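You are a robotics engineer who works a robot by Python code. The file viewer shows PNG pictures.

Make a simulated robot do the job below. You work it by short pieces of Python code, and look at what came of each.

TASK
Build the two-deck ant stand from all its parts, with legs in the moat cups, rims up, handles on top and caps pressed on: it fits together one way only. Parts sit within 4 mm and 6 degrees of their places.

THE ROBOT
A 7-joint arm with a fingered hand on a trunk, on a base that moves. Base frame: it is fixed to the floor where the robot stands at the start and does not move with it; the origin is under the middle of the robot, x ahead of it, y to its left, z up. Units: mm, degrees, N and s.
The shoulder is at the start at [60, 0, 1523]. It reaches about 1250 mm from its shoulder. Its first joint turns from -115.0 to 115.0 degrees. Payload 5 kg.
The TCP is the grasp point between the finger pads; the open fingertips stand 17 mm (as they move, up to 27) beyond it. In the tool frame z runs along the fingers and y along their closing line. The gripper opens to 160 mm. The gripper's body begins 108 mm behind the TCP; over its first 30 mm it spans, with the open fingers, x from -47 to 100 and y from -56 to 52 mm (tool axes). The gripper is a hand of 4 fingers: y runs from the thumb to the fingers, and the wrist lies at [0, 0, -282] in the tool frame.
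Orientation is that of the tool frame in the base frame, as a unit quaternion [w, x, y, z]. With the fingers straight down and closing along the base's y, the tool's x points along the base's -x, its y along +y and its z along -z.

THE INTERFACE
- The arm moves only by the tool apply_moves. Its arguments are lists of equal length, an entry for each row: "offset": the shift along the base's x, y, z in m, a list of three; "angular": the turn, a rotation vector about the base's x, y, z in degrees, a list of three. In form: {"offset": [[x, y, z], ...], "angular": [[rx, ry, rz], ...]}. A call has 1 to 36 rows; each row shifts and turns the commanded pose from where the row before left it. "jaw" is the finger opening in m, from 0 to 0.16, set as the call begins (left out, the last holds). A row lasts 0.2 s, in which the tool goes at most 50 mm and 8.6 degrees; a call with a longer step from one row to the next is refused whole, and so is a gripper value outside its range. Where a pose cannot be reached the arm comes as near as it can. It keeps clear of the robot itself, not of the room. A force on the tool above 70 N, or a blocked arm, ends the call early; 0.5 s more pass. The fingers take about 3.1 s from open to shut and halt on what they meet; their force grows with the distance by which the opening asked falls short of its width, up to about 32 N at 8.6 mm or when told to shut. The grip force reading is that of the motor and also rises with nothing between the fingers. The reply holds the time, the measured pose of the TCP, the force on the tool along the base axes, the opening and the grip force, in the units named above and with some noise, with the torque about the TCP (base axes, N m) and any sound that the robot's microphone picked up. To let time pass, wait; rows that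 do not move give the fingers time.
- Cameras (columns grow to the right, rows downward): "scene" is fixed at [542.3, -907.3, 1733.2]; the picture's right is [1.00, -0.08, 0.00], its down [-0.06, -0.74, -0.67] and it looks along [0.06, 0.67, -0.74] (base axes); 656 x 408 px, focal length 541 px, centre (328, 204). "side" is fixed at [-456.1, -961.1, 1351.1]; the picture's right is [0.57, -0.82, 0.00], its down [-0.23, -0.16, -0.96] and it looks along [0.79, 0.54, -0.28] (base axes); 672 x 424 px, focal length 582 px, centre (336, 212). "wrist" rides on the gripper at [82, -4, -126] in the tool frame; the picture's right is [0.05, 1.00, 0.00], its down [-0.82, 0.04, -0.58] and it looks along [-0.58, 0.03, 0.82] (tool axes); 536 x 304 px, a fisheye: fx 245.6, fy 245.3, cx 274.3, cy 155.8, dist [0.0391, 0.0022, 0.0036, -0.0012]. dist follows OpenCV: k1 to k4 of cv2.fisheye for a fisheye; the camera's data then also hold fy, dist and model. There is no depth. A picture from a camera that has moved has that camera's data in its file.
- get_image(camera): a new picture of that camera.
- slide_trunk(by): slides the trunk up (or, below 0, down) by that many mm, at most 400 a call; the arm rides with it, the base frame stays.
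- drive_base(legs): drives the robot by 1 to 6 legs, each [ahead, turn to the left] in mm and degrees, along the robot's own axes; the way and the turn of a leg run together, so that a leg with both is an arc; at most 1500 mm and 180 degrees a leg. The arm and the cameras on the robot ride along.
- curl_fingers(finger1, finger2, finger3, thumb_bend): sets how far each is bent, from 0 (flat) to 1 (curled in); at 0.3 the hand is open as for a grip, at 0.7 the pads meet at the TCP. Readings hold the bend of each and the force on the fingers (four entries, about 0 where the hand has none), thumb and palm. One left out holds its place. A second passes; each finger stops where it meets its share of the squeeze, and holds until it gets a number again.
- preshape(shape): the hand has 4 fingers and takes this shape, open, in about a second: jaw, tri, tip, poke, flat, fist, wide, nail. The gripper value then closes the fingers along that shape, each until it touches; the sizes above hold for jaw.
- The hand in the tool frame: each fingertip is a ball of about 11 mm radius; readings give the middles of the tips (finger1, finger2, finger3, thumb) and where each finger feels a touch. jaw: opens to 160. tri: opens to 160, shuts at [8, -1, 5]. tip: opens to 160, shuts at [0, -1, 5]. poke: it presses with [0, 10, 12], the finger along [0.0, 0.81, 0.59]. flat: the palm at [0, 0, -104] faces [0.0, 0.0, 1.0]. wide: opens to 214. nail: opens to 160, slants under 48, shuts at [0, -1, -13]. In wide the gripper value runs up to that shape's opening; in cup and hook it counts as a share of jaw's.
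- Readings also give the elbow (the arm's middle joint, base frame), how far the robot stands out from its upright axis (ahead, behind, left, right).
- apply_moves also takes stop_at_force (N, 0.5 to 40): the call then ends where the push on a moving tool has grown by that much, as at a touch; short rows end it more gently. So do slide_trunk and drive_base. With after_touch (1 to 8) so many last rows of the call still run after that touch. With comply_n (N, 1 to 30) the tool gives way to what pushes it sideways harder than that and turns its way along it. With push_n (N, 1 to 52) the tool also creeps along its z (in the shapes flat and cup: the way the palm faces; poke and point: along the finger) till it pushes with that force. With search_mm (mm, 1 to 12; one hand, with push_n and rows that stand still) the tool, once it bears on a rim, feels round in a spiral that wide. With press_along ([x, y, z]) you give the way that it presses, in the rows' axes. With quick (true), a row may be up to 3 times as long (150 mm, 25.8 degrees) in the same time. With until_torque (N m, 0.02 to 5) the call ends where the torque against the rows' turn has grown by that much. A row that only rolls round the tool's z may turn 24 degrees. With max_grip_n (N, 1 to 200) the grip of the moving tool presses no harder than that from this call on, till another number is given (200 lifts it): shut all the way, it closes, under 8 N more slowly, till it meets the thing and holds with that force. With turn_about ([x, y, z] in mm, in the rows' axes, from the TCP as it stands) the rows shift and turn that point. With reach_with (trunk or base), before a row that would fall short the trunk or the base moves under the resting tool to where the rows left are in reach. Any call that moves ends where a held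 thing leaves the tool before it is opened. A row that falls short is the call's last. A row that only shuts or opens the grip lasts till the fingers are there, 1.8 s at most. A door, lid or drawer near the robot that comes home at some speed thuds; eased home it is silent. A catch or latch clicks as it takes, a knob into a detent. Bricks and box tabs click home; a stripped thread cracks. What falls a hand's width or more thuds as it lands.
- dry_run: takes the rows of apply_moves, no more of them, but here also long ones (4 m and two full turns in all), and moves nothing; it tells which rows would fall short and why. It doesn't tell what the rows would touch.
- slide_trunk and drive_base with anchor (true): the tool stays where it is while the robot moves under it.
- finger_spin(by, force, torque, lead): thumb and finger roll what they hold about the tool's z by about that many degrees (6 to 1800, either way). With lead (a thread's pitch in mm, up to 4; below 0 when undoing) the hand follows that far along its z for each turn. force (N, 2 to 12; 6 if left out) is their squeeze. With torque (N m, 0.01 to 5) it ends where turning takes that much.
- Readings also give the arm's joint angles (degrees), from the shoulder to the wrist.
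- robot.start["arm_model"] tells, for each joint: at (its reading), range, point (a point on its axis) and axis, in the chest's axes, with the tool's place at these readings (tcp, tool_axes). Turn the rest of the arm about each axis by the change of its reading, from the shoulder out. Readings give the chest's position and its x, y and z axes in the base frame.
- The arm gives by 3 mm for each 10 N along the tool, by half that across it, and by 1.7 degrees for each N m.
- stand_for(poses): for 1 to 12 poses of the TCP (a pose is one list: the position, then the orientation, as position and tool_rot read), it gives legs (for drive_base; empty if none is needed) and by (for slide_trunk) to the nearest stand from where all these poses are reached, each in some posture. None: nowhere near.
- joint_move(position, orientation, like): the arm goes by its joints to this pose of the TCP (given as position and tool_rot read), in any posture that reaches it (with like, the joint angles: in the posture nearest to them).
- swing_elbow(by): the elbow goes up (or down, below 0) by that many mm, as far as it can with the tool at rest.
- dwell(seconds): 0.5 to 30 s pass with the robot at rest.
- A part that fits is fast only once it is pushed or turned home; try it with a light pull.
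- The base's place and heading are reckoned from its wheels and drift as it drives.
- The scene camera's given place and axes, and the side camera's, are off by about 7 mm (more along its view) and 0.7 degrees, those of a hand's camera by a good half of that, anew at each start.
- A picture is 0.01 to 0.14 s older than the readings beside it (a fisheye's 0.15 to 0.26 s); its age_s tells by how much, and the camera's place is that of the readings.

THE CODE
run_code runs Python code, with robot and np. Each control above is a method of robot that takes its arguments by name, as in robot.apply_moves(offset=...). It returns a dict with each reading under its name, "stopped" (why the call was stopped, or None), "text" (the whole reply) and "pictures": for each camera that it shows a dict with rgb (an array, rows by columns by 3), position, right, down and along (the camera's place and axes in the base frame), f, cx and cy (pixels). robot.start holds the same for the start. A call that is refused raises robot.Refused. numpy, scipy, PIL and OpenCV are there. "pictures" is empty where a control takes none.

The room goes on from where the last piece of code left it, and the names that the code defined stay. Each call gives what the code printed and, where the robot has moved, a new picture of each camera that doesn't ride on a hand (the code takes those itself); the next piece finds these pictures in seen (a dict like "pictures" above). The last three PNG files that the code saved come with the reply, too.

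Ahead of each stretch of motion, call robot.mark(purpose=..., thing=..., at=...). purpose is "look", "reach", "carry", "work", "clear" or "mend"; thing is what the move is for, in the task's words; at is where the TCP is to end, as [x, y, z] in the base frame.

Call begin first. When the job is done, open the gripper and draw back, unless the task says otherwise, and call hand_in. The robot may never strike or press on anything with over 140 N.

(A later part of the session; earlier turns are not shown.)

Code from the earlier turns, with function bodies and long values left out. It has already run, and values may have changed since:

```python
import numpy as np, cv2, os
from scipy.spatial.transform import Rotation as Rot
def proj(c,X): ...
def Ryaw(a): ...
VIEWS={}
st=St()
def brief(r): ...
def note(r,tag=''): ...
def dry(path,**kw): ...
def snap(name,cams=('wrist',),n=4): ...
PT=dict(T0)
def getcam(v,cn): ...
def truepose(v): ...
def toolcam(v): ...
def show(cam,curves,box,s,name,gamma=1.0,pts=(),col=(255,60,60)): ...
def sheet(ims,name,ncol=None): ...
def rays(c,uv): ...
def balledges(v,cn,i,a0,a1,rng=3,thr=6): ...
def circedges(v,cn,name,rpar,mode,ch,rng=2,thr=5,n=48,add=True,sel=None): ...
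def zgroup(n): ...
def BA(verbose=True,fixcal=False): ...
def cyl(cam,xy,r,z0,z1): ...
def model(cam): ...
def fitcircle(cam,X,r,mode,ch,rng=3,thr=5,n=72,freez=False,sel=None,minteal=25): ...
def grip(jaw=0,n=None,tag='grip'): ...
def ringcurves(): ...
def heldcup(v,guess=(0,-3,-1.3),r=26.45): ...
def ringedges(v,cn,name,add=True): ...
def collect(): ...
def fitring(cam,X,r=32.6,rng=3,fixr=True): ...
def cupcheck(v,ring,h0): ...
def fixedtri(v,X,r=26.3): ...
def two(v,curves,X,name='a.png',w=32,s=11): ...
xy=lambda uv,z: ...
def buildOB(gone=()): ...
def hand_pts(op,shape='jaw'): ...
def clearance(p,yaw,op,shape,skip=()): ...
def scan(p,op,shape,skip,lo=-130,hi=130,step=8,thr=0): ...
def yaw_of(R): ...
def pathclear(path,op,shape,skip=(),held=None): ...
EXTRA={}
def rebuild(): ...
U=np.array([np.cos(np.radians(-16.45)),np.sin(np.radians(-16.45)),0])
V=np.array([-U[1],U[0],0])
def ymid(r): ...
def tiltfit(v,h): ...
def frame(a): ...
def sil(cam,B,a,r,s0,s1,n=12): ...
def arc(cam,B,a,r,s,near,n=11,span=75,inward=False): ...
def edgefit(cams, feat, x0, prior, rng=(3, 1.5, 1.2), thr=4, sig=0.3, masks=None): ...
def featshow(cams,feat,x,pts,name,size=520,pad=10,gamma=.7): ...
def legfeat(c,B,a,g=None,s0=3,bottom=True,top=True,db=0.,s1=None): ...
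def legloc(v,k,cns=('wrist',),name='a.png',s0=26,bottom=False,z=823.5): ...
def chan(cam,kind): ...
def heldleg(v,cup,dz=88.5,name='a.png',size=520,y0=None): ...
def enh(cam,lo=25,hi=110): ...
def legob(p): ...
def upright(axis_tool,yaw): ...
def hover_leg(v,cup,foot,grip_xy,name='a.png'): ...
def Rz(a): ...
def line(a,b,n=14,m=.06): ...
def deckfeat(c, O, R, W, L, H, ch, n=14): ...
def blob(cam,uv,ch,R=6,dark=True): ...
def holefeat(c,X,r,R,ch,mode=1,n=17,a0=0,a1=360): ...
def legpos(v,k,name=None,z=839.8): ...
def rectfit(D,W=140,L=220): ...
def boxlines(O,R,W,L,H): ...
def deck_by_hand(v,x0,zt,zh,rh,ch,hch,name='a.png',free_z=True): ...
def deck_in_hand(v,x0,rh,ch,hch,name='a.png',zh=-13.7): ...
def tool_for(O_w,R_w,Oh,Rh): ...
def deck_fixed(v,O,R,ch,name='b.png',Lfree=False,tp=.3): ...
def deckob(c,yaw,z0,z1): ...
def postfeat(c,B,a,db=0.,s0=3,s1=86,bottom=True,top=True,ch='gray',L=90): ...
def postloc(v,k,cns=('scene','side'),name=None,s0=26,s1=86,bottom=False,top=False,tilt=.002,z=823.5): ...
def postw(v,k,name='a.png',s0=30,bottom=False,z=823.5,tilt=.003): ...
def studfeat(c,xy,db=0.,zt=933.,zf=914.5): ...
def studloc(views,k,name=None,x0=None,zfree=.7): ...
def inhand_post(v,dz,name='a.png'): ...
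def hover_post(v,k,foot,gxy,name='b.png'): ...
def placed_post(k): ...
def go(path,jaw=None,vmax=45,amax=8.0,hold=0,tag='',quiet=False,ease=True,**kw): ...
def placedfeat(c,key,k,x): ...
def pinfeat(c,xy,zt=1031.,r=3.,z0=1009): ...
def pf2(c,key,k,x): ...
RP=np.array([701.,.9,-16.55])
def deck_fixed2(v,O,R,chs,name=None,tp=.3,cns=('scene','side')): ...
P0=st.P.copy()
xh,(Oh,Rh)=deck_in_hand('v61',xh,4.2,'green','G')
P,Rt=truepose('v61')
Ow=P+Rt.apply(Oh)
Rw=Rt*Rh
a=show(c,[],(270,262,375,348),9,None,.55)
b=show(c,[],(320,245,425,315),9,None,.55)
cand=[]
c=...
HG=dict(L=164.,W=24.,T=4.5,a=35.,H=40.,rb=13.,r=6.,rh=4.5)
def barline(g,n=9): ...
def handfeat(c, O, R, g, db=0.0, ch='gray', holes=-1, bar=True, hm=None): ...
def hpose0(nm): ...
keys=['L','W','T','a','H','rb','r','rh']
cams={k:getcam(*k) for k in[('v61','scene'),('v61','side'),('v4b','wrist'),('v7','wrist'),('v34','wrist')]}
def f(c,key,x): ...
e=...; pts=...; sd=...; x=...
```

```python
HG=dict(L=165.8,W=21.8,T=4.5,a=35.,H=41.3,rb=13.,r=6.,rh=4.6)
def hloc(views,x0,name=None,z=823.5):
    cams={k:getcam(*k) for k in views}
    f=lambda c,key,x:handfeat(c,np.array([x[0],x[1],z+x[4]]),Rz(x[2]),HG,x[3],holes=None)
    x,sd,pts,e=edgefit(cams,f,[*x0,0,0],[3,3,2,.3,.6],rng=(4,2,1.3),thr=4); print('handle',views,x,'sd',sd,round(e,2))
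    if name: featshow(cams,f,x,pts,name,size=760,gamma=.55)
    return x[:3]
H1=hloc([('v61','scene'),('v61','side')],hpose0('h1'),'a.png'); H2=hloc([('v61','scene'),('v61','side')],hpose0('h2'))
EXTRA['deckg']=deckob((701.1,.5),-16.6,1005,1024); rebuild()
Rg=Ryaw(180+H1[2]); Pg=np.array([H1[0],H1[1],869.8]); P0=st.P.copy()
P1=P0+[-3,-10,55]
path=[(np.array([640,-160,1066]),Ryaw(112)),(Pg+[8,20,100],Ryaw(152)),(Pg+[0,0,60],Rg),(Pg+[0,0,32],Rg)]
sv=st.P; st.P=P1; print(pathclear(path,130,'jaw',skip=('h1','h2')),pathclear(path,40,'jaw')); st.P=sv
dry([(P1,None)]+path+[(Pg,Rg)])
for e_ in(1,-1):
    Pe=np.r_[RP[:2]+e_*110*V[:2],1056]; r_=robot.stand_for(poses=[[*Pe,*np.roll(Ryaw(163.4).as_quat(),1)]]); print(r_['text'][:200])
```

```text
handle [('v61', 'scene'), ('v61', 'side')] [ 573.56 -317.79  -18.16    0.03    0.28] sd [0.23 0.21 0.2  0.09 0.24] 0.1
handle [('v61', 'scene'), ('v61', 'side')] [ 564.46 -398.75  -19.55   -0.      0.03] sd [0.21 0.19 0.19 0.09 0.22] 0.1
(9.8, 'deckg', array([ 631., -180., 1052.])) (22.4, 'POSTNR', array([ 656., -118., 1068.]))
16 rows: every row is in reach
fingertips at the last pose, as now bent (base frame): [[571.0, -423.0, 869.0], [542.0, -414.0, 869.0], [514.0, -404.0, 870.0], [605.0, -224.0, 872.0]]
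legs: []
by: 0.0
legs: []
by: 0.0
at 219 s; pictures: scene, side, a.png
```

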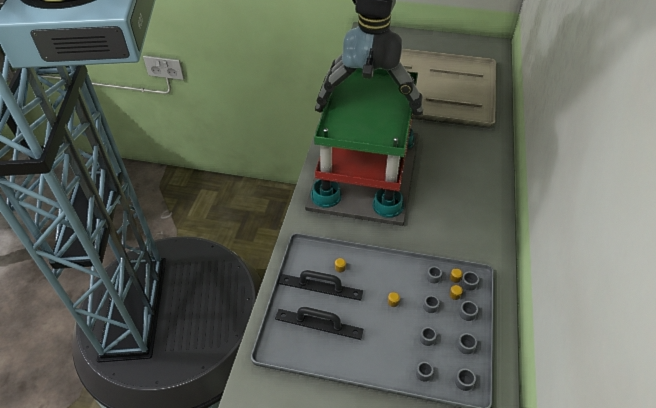

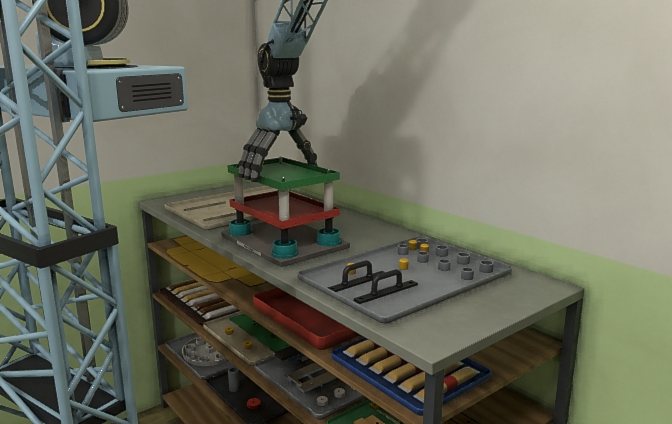

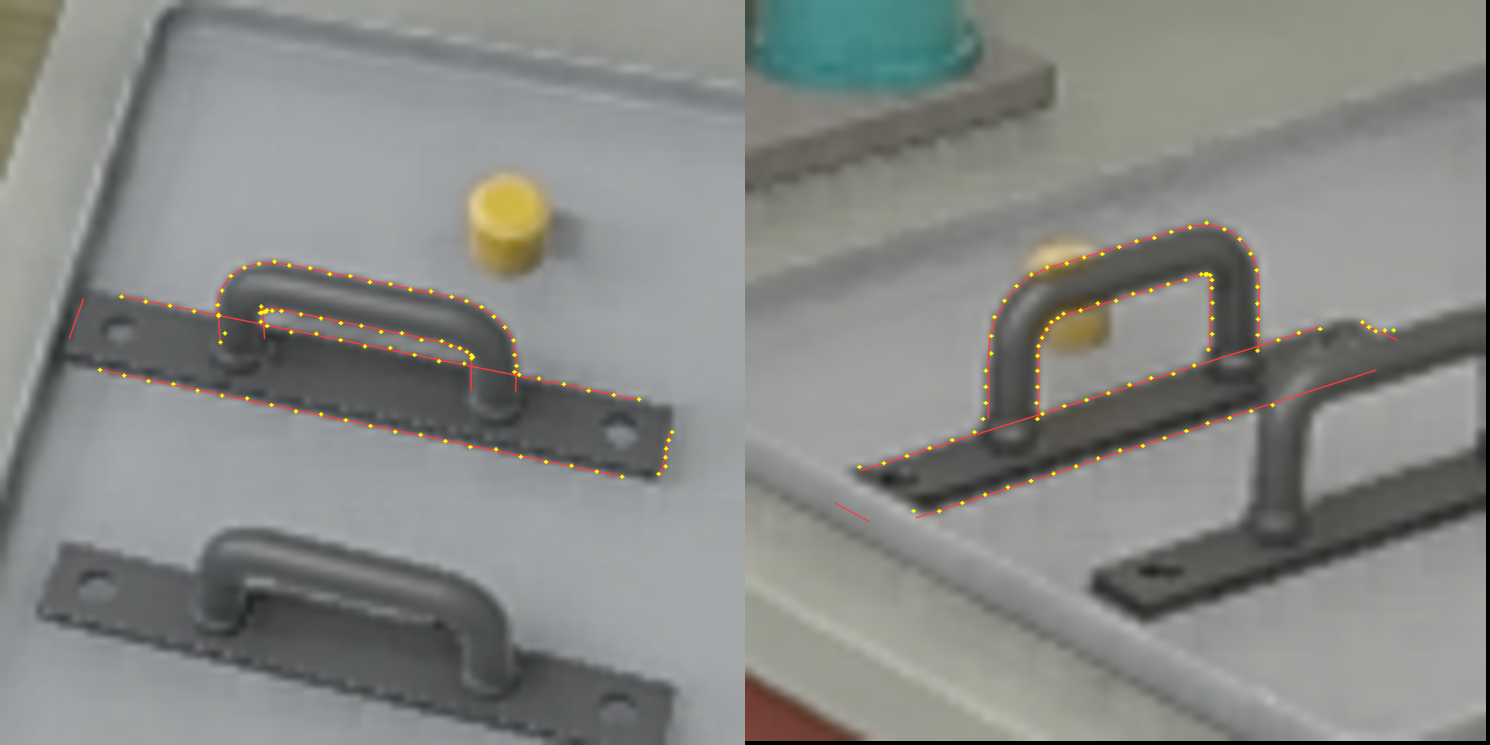

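```python
path=[(np.array([622,-205,1072]),Ryaw(118)),(Pg+[8,20,105],Ryaw(154)),(Pg+[0,0,60],Rg),(Pg+[0,0,32],Rg)]
sv=st.P; st.P=P1; pc=pathclear(path,130,'jaw',skip=('h1','h2')); print(pc); st.P=sv; assert pc[0]>14
robot.mark(purpose='clear',thing='upper (green) deck',at=P1.round(1).tolist())
r=grip(200)
r=go([(P0+[0,0,28],None),(P1,None)],vmax=25)
robot.mark(purpose='reach',thing='handle',at=Pg.round(1).tolist())
r=robot.preshape(shape='jaw'); note(r,'jaw'); brief(r)
r=go(path,jaw=36,vmax=40,hold=2,max_grip_n=18)
snap('v62',cams=('wrist','scene','side'))
Hw=hloc([('v62','wrist')],H1,'a.png')
c=getcam('v62','wrist'); show(c,[],(0,0,535,303),3,'b.png',.7)
```

```text
(23.0, 'POSTFR', array([ 646., -141., 1073.]))
stopped: None | time_s: 220.8 | position: [699.3, 1.1, 1019.7] | tool_rot: [-0.002, -0.598, 0.801, -0.001] | contact_force: [0.0, 0.6, -0.4] | moment: [0.0, -0.01, -0.01] | width: 200.9 | grasp_force: 0.0 | finger forces: [0.1, 0.0, 0.1, 0.1, 0.0, 0.0] | fingertips: [[29.8, 110.7, -6.3], [0.0, 110.1, -7.0], [-30.5, 110.7, -7.1], [-0.3, -111.7, -10.3]] | joint angles: [44.2, 62.4, 53.7, 123.5, 97.8, -46.3, 83.5]
  >> mean force: [-0.18, 0.04, -0.52]
  >> joints allow a turn about the tool's z of: [140.0, -250.0]
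cmd [ 697.5    -7.29 1074.88] stopped: None | time_s: 222.0 | position: [697.5, -8.0, 1075.7] | tool_rot: [-0.002, -0.598, 0.801, -0.001] | contact_force: [-0.4, -0.1, -0.3] | moment: [0.0, 0.03, -0.02] | width: 200.6 | grasp_force: 0.1 | finger forces: [0.0, 0.1, 0.1, 0.0, 0.2, 0.0] | fingertips: [[30.1, 110.8, -7.5], [0.0, 110.1, -7.0], [-30.5, 110.7, -7.1], [-0.3, -111.7, -10.3]] | joint angles: [48.1, 57.3, 58.4, 125.2, 104.6, -48.0, 78.4]
  >> joints allow a turn about the tool's z of: [140.0, -250.0]
stopped: None | time_s: 222.9 | position: [697.7, -8.1, 1075.3] | tool_rot: [-0.002, -0.598, 0.801, -0.001] | contact_force: [0.1, -1.4, 0.3] | moment: [0.01, 0.01, 0.0] | width: 159.7 | grasp_force: 0.0 | finger forces: [0.0, 0.1, 0.0, 0.0, 0.1, 0.1] | fingertips: [[29.8, 90.4, 5.5], [0.7, 91.4, 5.9], [-30.2, 91.5, 5.8], [-0.2, -93.5, 3.5]] | joint angles: [48.0, 57.4, 58.4, 125.1, 104.6, -48.0, 78.5]
cmd [ 573.56 -317.79  901.8 ] stopped: None | time_s: 226.4 | position: [572.2, -320.4, 902.7] | tool_rot: [-0.003, 0.988, -0.157, 0.0] | contact_force: [-0.1, -0.6, 0.1] | moment: [-0.01, 0.0, -0.08] | width: 35.5 | grasp_force: 0.0 | finger forces: [0.1, 0.0, 0.1, 0.0, 0.1, 0.0] | fingertips: [[30.1, 27.6, 6.0], [-0.1, 29.1, 6.0], [-29.8, 28.7, 6.7], [-0.3, -31.3, 4.1]] | joint angles: [79.4, 72.9, 45.0, 120.1, 83.2, -42.8, -35.5]
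  >> mean force: [-0.13, -0.33, -0.3]
  >> joints allow a turn about the tool's z of: [210.0, -140.0]
handle [('v62', 'wrist')] [ 571.38 -318.16  -17.98    1.18   13.73] sd [0.23 0.09 0.17 0.17 2.94] 0.2
at 226 s; pictures: scene, side, a.png, b.png
```

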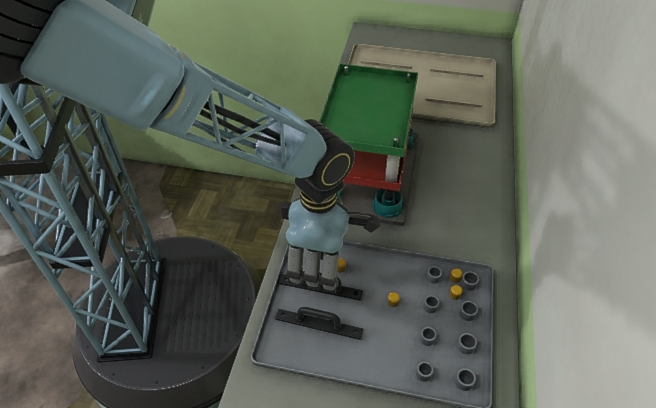

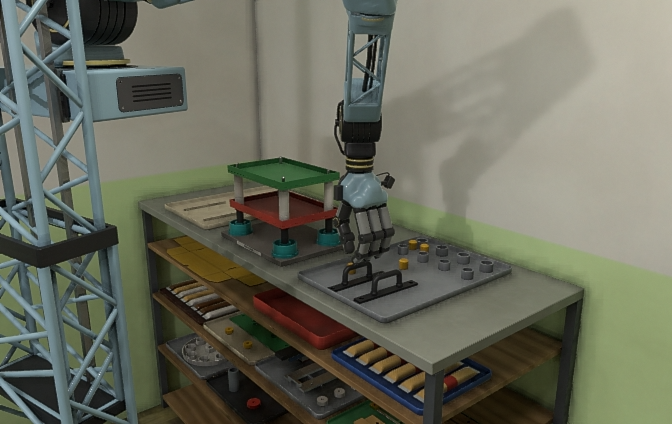

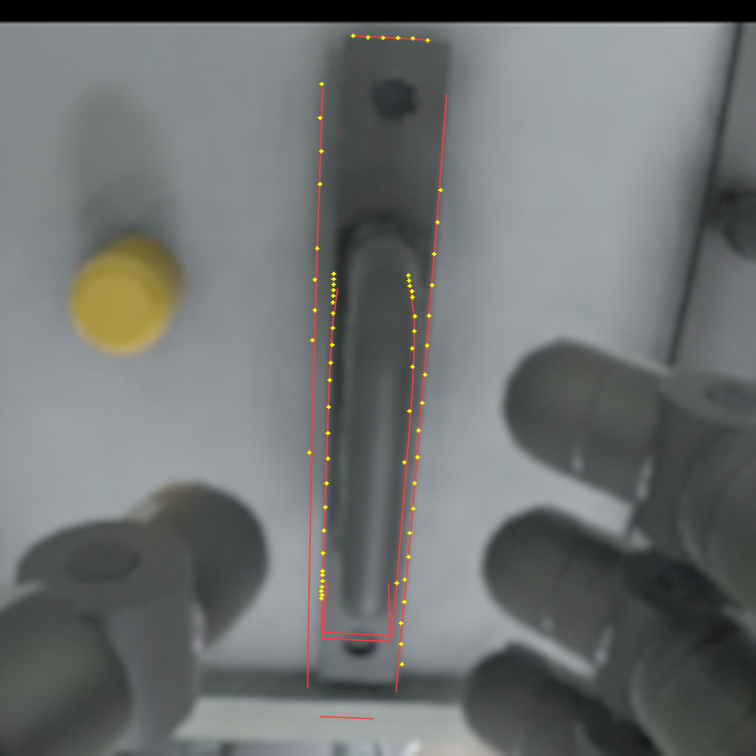

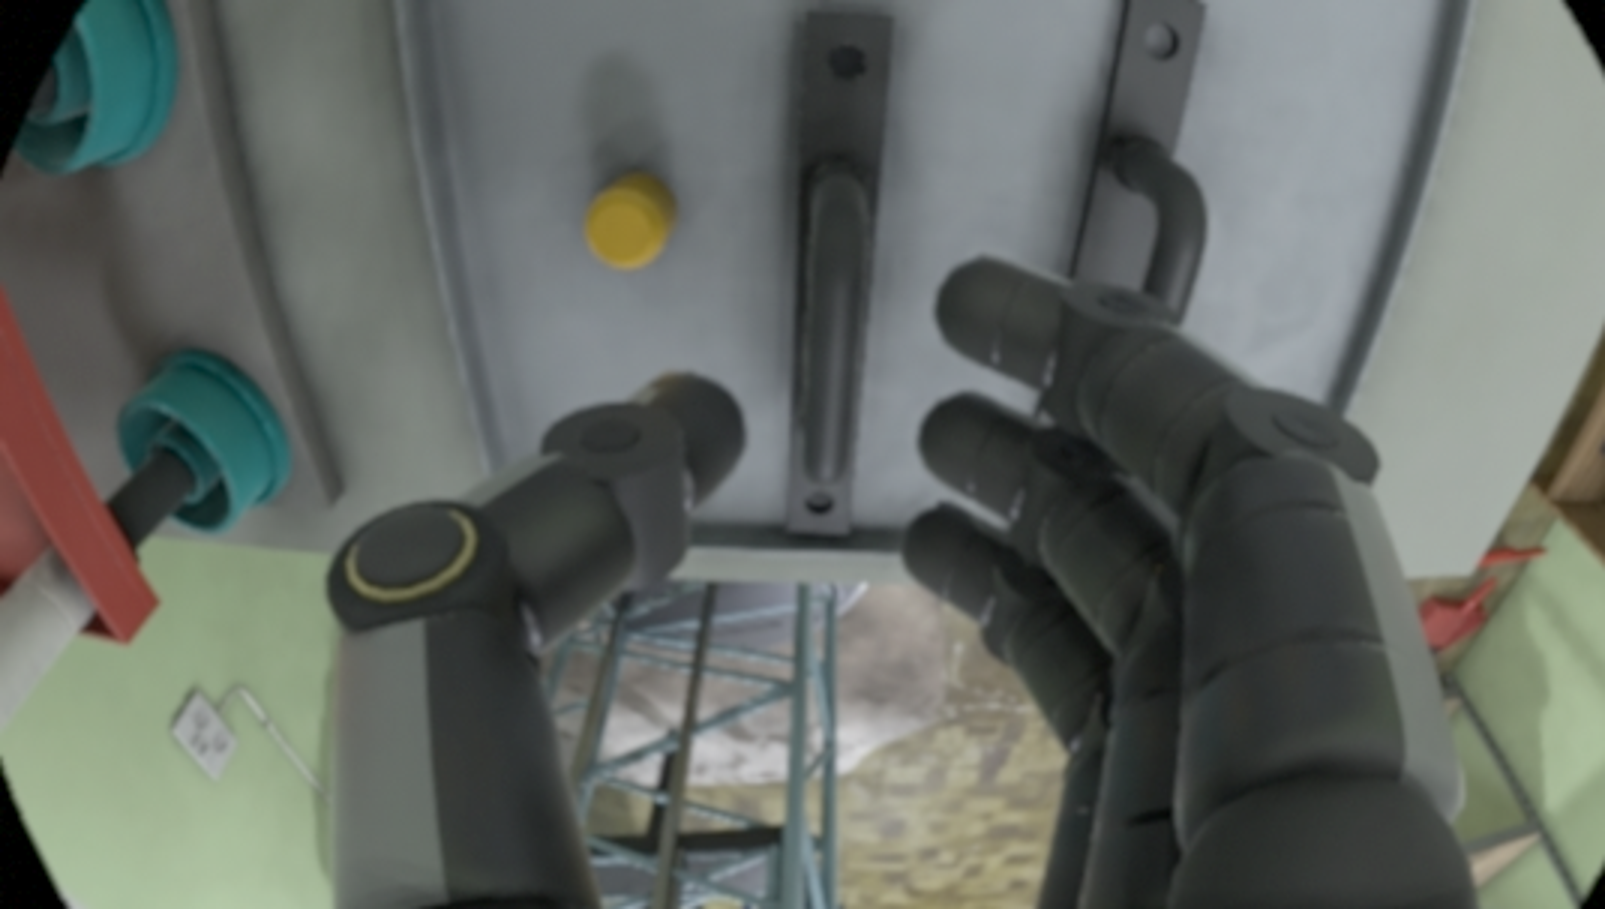

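```python
c=getcam('v62','wrist')
def hfeat_w(c,O,R,g=HG,db=0.,ch='gray'):
    F=[]
    for s in(1,-1):
        Xc=O+R.apply([s*70,0,g['T']]); F.append(holefeat(c,Xc,g['rh']+db,R,'gray',1,17))
    return F
f=lambda c,key,x:hfeat_w(c,np.array([x[0],x[1],823.5]),Rz(x[2]),db=x[3])
x,sd,pts,e=edgefit({0:c},f,[*H1,0],[3,3,2,.3],rng=(3,2,1.3),thr=2); print(x,sd,e,H1)
O=np.array([x[0],x[1],823.5]); cv=boxlines(O,Rz(x[2]),HG['L'],HG['W'],HG['T'])+[q[0] for q in f(c,0,x)]
ce=enh(c); sheet([show(ce,cv,(245,0,315,95),10,None,pts=pts[0]),show(ce,cv,(240,95,310,190),10,None,pts=pts[0])],'a.png')
Og,Rgd=deck_fixed('v62',[701,.5,1023],Rz(-16.6),'green',name='b.png')
```

```text
[ 571.41 -320.31  -18.11    0.01] [0.22 0.18 0.17 0.17] 0.16231309241366224 [ 573.56 -317.79  -18.16]
deck by fixed [ 700.86    0.39 1023.93] angles [  0.32  -0.07 -16.69] bias,dL,dH [-0.2  -0.57  0.    0.  ] sd [0.25 0.44 0.23 0.11 0.21 0.15 0.2  0.3  0.01 0.02] 0.15
at 226 s; pictures: a.png, b.png
```

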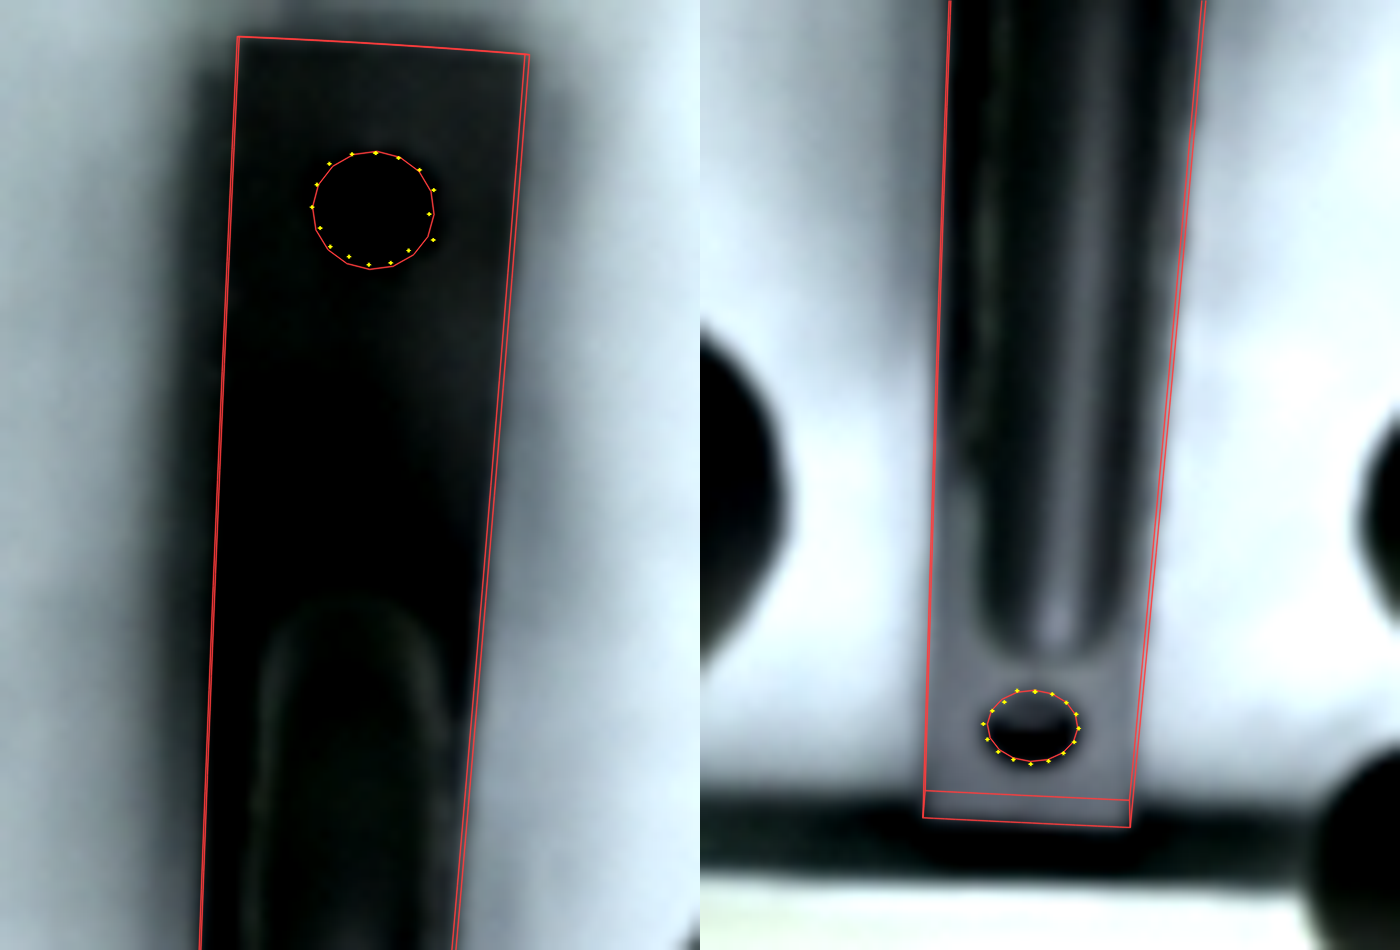

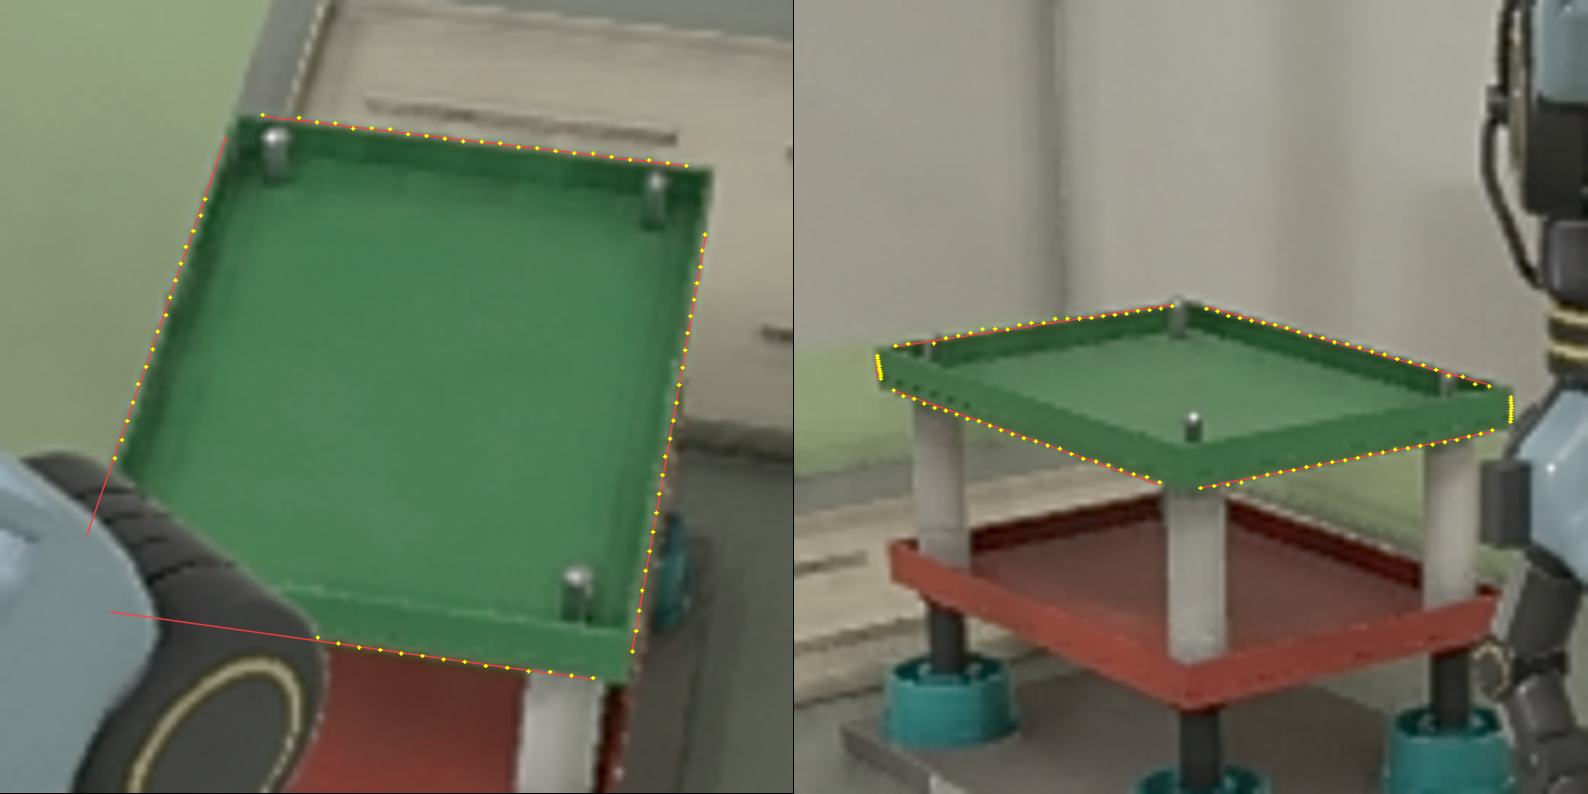

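```python
P,Rt=truepose('v62'); print('handle in tool',Rt.inv().apply(np.r_[x[:2],864.8]-P))
r=go([(st.P+[-.3,.1,-32.3],None)],jaw=28,vmax=18,hold=1)
r=grip(0,18)
```

```text
handle in tool [-1.2   0.51 37.51]
cmd [ 573.26 -317.69  869.5 ] stopped: None | time_s: 227.4 | position: [572.4, -317.7, 869.8] | tool_rot: [-0.002, 0.988, -0.157, -0.001] | contact_force: [1.0, -0.3, 0.9] | moment: [0.02, 0.01, 0.0] | width: 30.1 | grasp_force: 0.0 | finger forces: [0.0, 0.0, 0.0, 0.0, 0.1, 0.1] | fingertips: [[29.4, 26.9, 6.3], [0.7, 25.1, 5.7], [-29.0, 27.3, 6.3], [-0.6, -26.4, 4.2]] | joint angles: [78.4, 76.0, 43.0, 118.2, 80.0, -42.2, -33.9]
  >> joints allow a turn about the tool's z of: [220.0, -140.0]
stopped: None | time_s: 228.7 | position: [572.4, -317.7, 869.8] | tool_rot: [-0.002, 0.988, -0.157, 0.0] | contact_force: [0.0, -1.2, 0.3] | moment: [-0.04, 0.0, -0.02] | width: 9.8 | grasp_force: 17.3 | finger forces: [2.8, 3.3, 2.8, 0.0, 8.6, 0.0] | fingertips: [[29.8, 14.7, 6.3], [0.4, 15.0, 6.1], [-29.8, 15.0, 5.7], [0.1, -16.9, 4.0]] | joint angles: [78.4, 76.0, 43.0, 118.2, 80.0, -42.2, -33.8]
  >> mean force: [0.15, 0.1, 0.32]
  >> touch: [[30.5, 5.5, 7.2], [0.1, 5.7, 5.1], [-29.9, 6.8, 6.5], [0.3, -7.3, 5.4]]
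  >> joints allow a turn about the tool's z of: [220.0, -140.0]
at 229 s; pictures: scene, side
```

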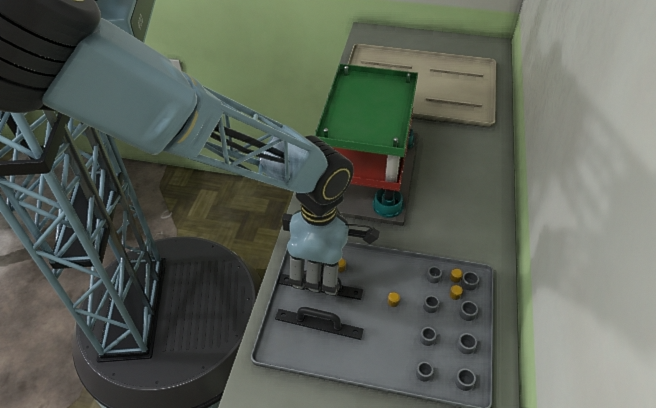

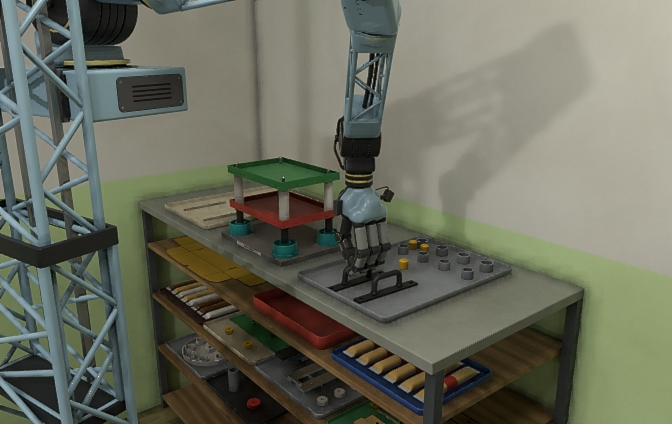

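```python
RP=np.array([701.0,.6,-16.62]); Uh=Rz(RP[2]).apply([1,0,0]); Vh=Rz(RP[2]).apply([0,1,0])
CL=np.r_[RP[:2],0]+110*Vh; CR=np.r_[RP[:2],0]-110*Vh
robot.mark(purpose='carry',thing='handle',at=[round(CL[0],1),round(CL[1],1),1056.])
P0=st.P.copy()
r=go([(P0+1.5*U+[0,0,8],None),(P0+4*U+6*V+[0,0,45],None)],vmax=16,hold=1)
snap('v63',cams=('wrist',))
MH=Rot.from_matrix(np.array([[1,0,0],[0,-1,0],[0,0,-1.]]))   # handle axes in the tool
def handle_in_hand(v,x0,name='a.png',hm=(0,0),ch='gray',em=1):
    ct=toolcam(v)
    def pose_(x):
        R=Rot.from_rotvec(np.radians(x[3:6]))*MH; return np.array(x[:3])-R.apply([0,0,HG['H']]),R
    def f(c,k,x):
        O,R=pose_(x); L,W,T=HG['L']+2*x[6],HG['W']+2*x[6],HG['T']; F=[]
        for a,b,o,n in[((36,W/2),(L/2,W/2),(0,1,0),14),((36,-W/2),(L/2,-W/2),(0,-1,0),14),((L/2,-W/2),(L/2,W/2),(1,0,0),8),((-L/2,-W/2),(-L/2,W/2),(-1,0,0),6),((-L/2,W/2),(-50,W/2),(0,1,0),6),((-L/2,-W/2),(-50,-W/2),(0,-1,0),6)]:
            F.append((O+R.apply(line([*a,T],[*b,T],n)),np.tile(R.apply(o),(n,1)),ch,em))
        for s,m in zip((1,-1),hm):
            if m is not None: F.append(holefeat(c,O+R.apply([s*70,0,T]),HG['rh']-x[6],R,ch,m))
        return F
    x,sd,pts,e=edgefit({0:ct},f,x0,[3,.7,.7,5,1.5,1.5,.3],rng=(4,2,1.3),thr=3); print('bar in tool',x,'sd',sd,round(e,2)); O,R=pose_(x); print('underside',O)
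    if name:
        cv=[q[0] for q in f(ct,0,x)]; sheet([show(ct,[],(225,0,345,260),4,None,.55),show(ct,cv,(225,0,345,260),4,None,.55,pts[0])],name)
    return x,(O,R)
xq,(Oh,Rh)=handle_in_hand('v63',[-1,ymid(r),5,0,0,0,0],hm=(-1,None))
```

```text
cmd [ 578.79 -313.07  914.5 ] stopped: None | time_s: 229.9 | position: [579.8, -314.1, 915.5] | tool_rot: [-0.002, 0.988, -0.157, 0.0] | contact_force: [0.7, -0.4, -0.6] | moment: [0.02, 0.01, 0.0] | width: 9.7 | grasp_force: 17.9 | finger forces: [4.7, 5.4, 4.5, 0.0, 14.9, 0.0] | fingertips: [[29.8, 14.7, 6.3], [0.4, 15.0, 6.1], [-29.8, 15.0, 5.7], [0.4, -16.0, 2.5]] | joint angles: [79.0, 71.7, 45.9, 120.8, 84.6, -43.2, -35.4]
  >> touch: [[29.7, 7.6, 5.6], [0.4, 6.4, 4.5], [-29.9, 7.5, 7.5], [-0.3, -5.5, 4.0]]
  >> joints allow a turn about the tool's z of: [210.0, -130.0]
bar in tool [-0.34  1.1   4.98  5.01 -0.59 -0.14 -0.14] sd [0.34 1.02 0.78 1.58 0.56 0.1  0.08] 0.15
underside [-0.77 -2.51 46.12]
at 230 s; pictures: scene, side, a.png
```

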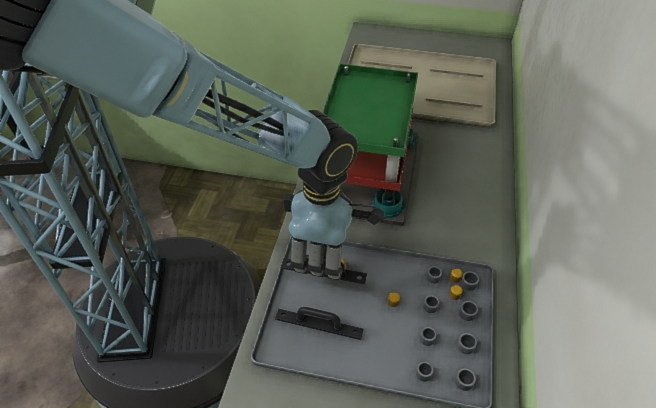

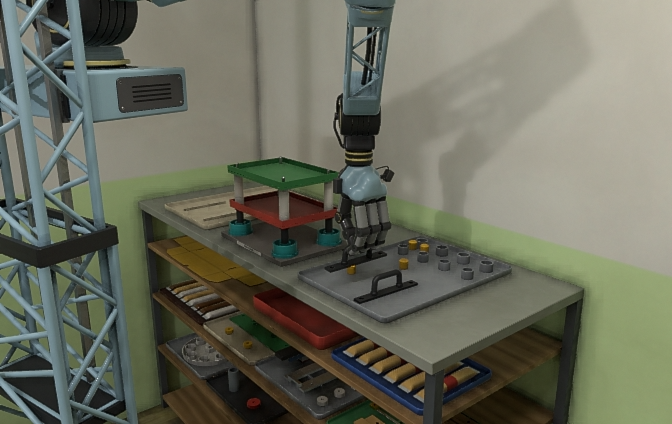

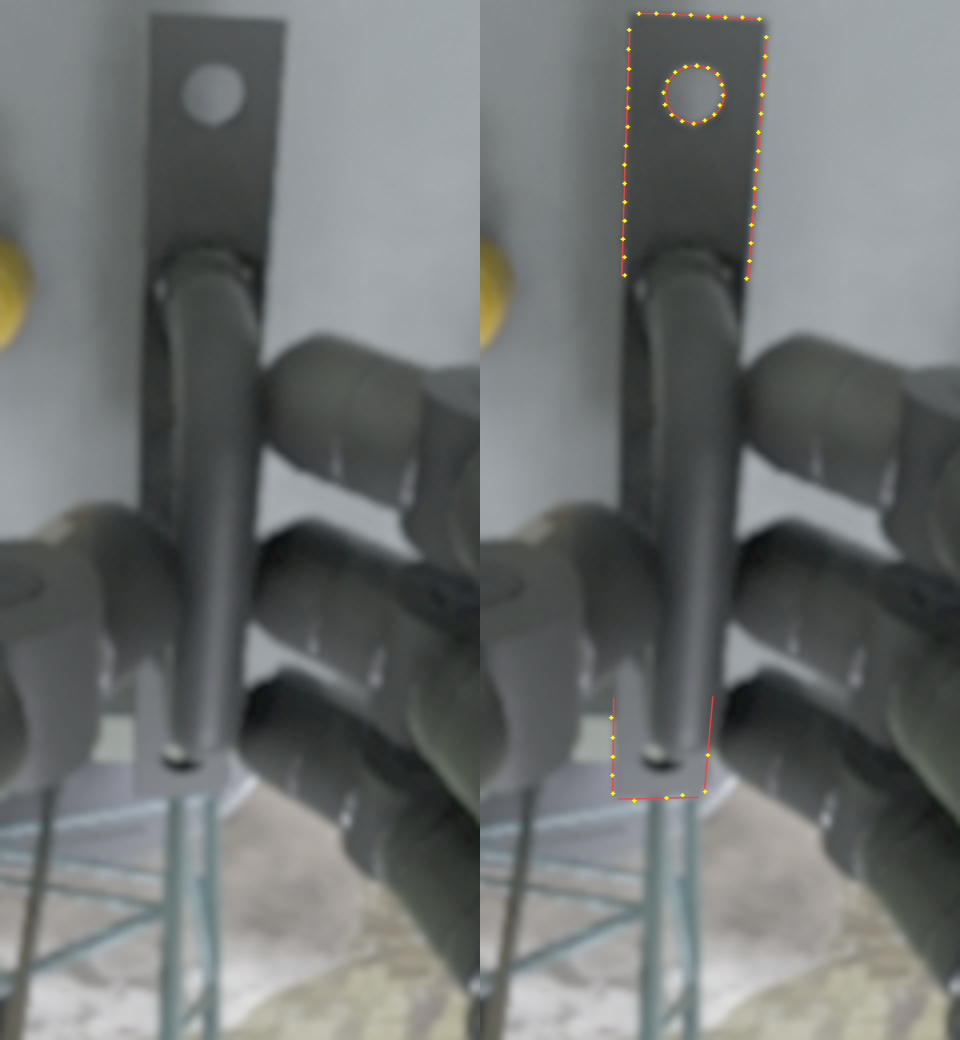

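```python
Rh=Rot.from_rotvec(np.radians([4.7,-.3,-.14]))*MH
Pt,Rt_=tool_for([CL[0],CL[1],1038.],Rz(RP[2]),Oh,Rh); P0=st.P.copy(); print(Pt,yaw_of(Rt_))
path=[(P0+[6,14,70],None),(P0+[22,62,160],Rt_),(np.array([622,-190,1100]),Rt_),(Pt-28*V+[0,0,15],Rt_),(Pt,Rt_)]
dry(path)
r=go(path,vmax=42,hold=2)
snap('v64',cams=('wrist','scene','side'))
xq,(Oh,Rh)=handle_in_hand('v64',xq,hm=(None,None),ch='G')
P,Rt=truepose('v64'); Ow=P+Rt.apply(Oh); Rw=Rt*Rh; print('by hand',Ow,Rw.as_euler('xyz',degrees=True),'target',CL)
c=getcam('v64','wrist'); show(c,[],(0,0,535,303),3,'b.png',.7)
two('v64',[],[*CL[:2],1040],'c.png',w=50,s=8)
```

```text
[ 733.33  107.08 1084.18] 163.1133306923284
15 rows: every row is in reach
fingertips at the last pose, as now bent (base frame): [[757.0, 82.0, 1081.0], [729.0, 91.0, 1081.0], [700.0, 99.0, 1080.0], [738.0, 120.0, 1081.0]]
cmd [ 733.33  107.08 1084.18] stopped: None | time_s: 233.5 | position: [733.4, 106.0, 1085.0] | tool_rot: [0.04, 0.988, -0.147, -0.005] | contact_force: [0.8, -0.9, -0.3] | moment: [0.0, 0.0, -0.02] | width: 9.6 | grasp_force: 17.4 | finger forces: [5.4, 5.4, 4.8, 0.0, 15.7, 0.1] | fingertips: [[30.1, 13.7, 5.8], [0.4, 15.0, 6.1], [-29.8, 15.0, 5.7], [0.4, -16.0, 2.5]] | joint angles: [34.3, 62.8, 62.7, 117.2, 105.4, -59.9, -1.7]
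  >> mean force: [0.41, 0.03, -0.22]
  >> touch: [[29.9, 5.7, 5.7], [0.9, 7.3, 5.3], [-30.1, 6.7, 7.4], [-0.2, -6.4, 3.7]]
  >> joints allow a turn about the tool's z of: [210.0, -170.0]
bar in tool [ 0.62  1.54  5.02  5.21 -0.11 -0.76 -0.13] sd [2.67 1.28 1.03 1.98 1.2  0.13 0.12] 0.09
underside [ 0.51 -2.21 46.14]
by hand [ 733.34  104.05 1039.15] [  0.55   0.05 -16.13] target [732.46 106.     0.  ]
at 233 s; pictures: scene, side, a.png, b.png, c.png
```

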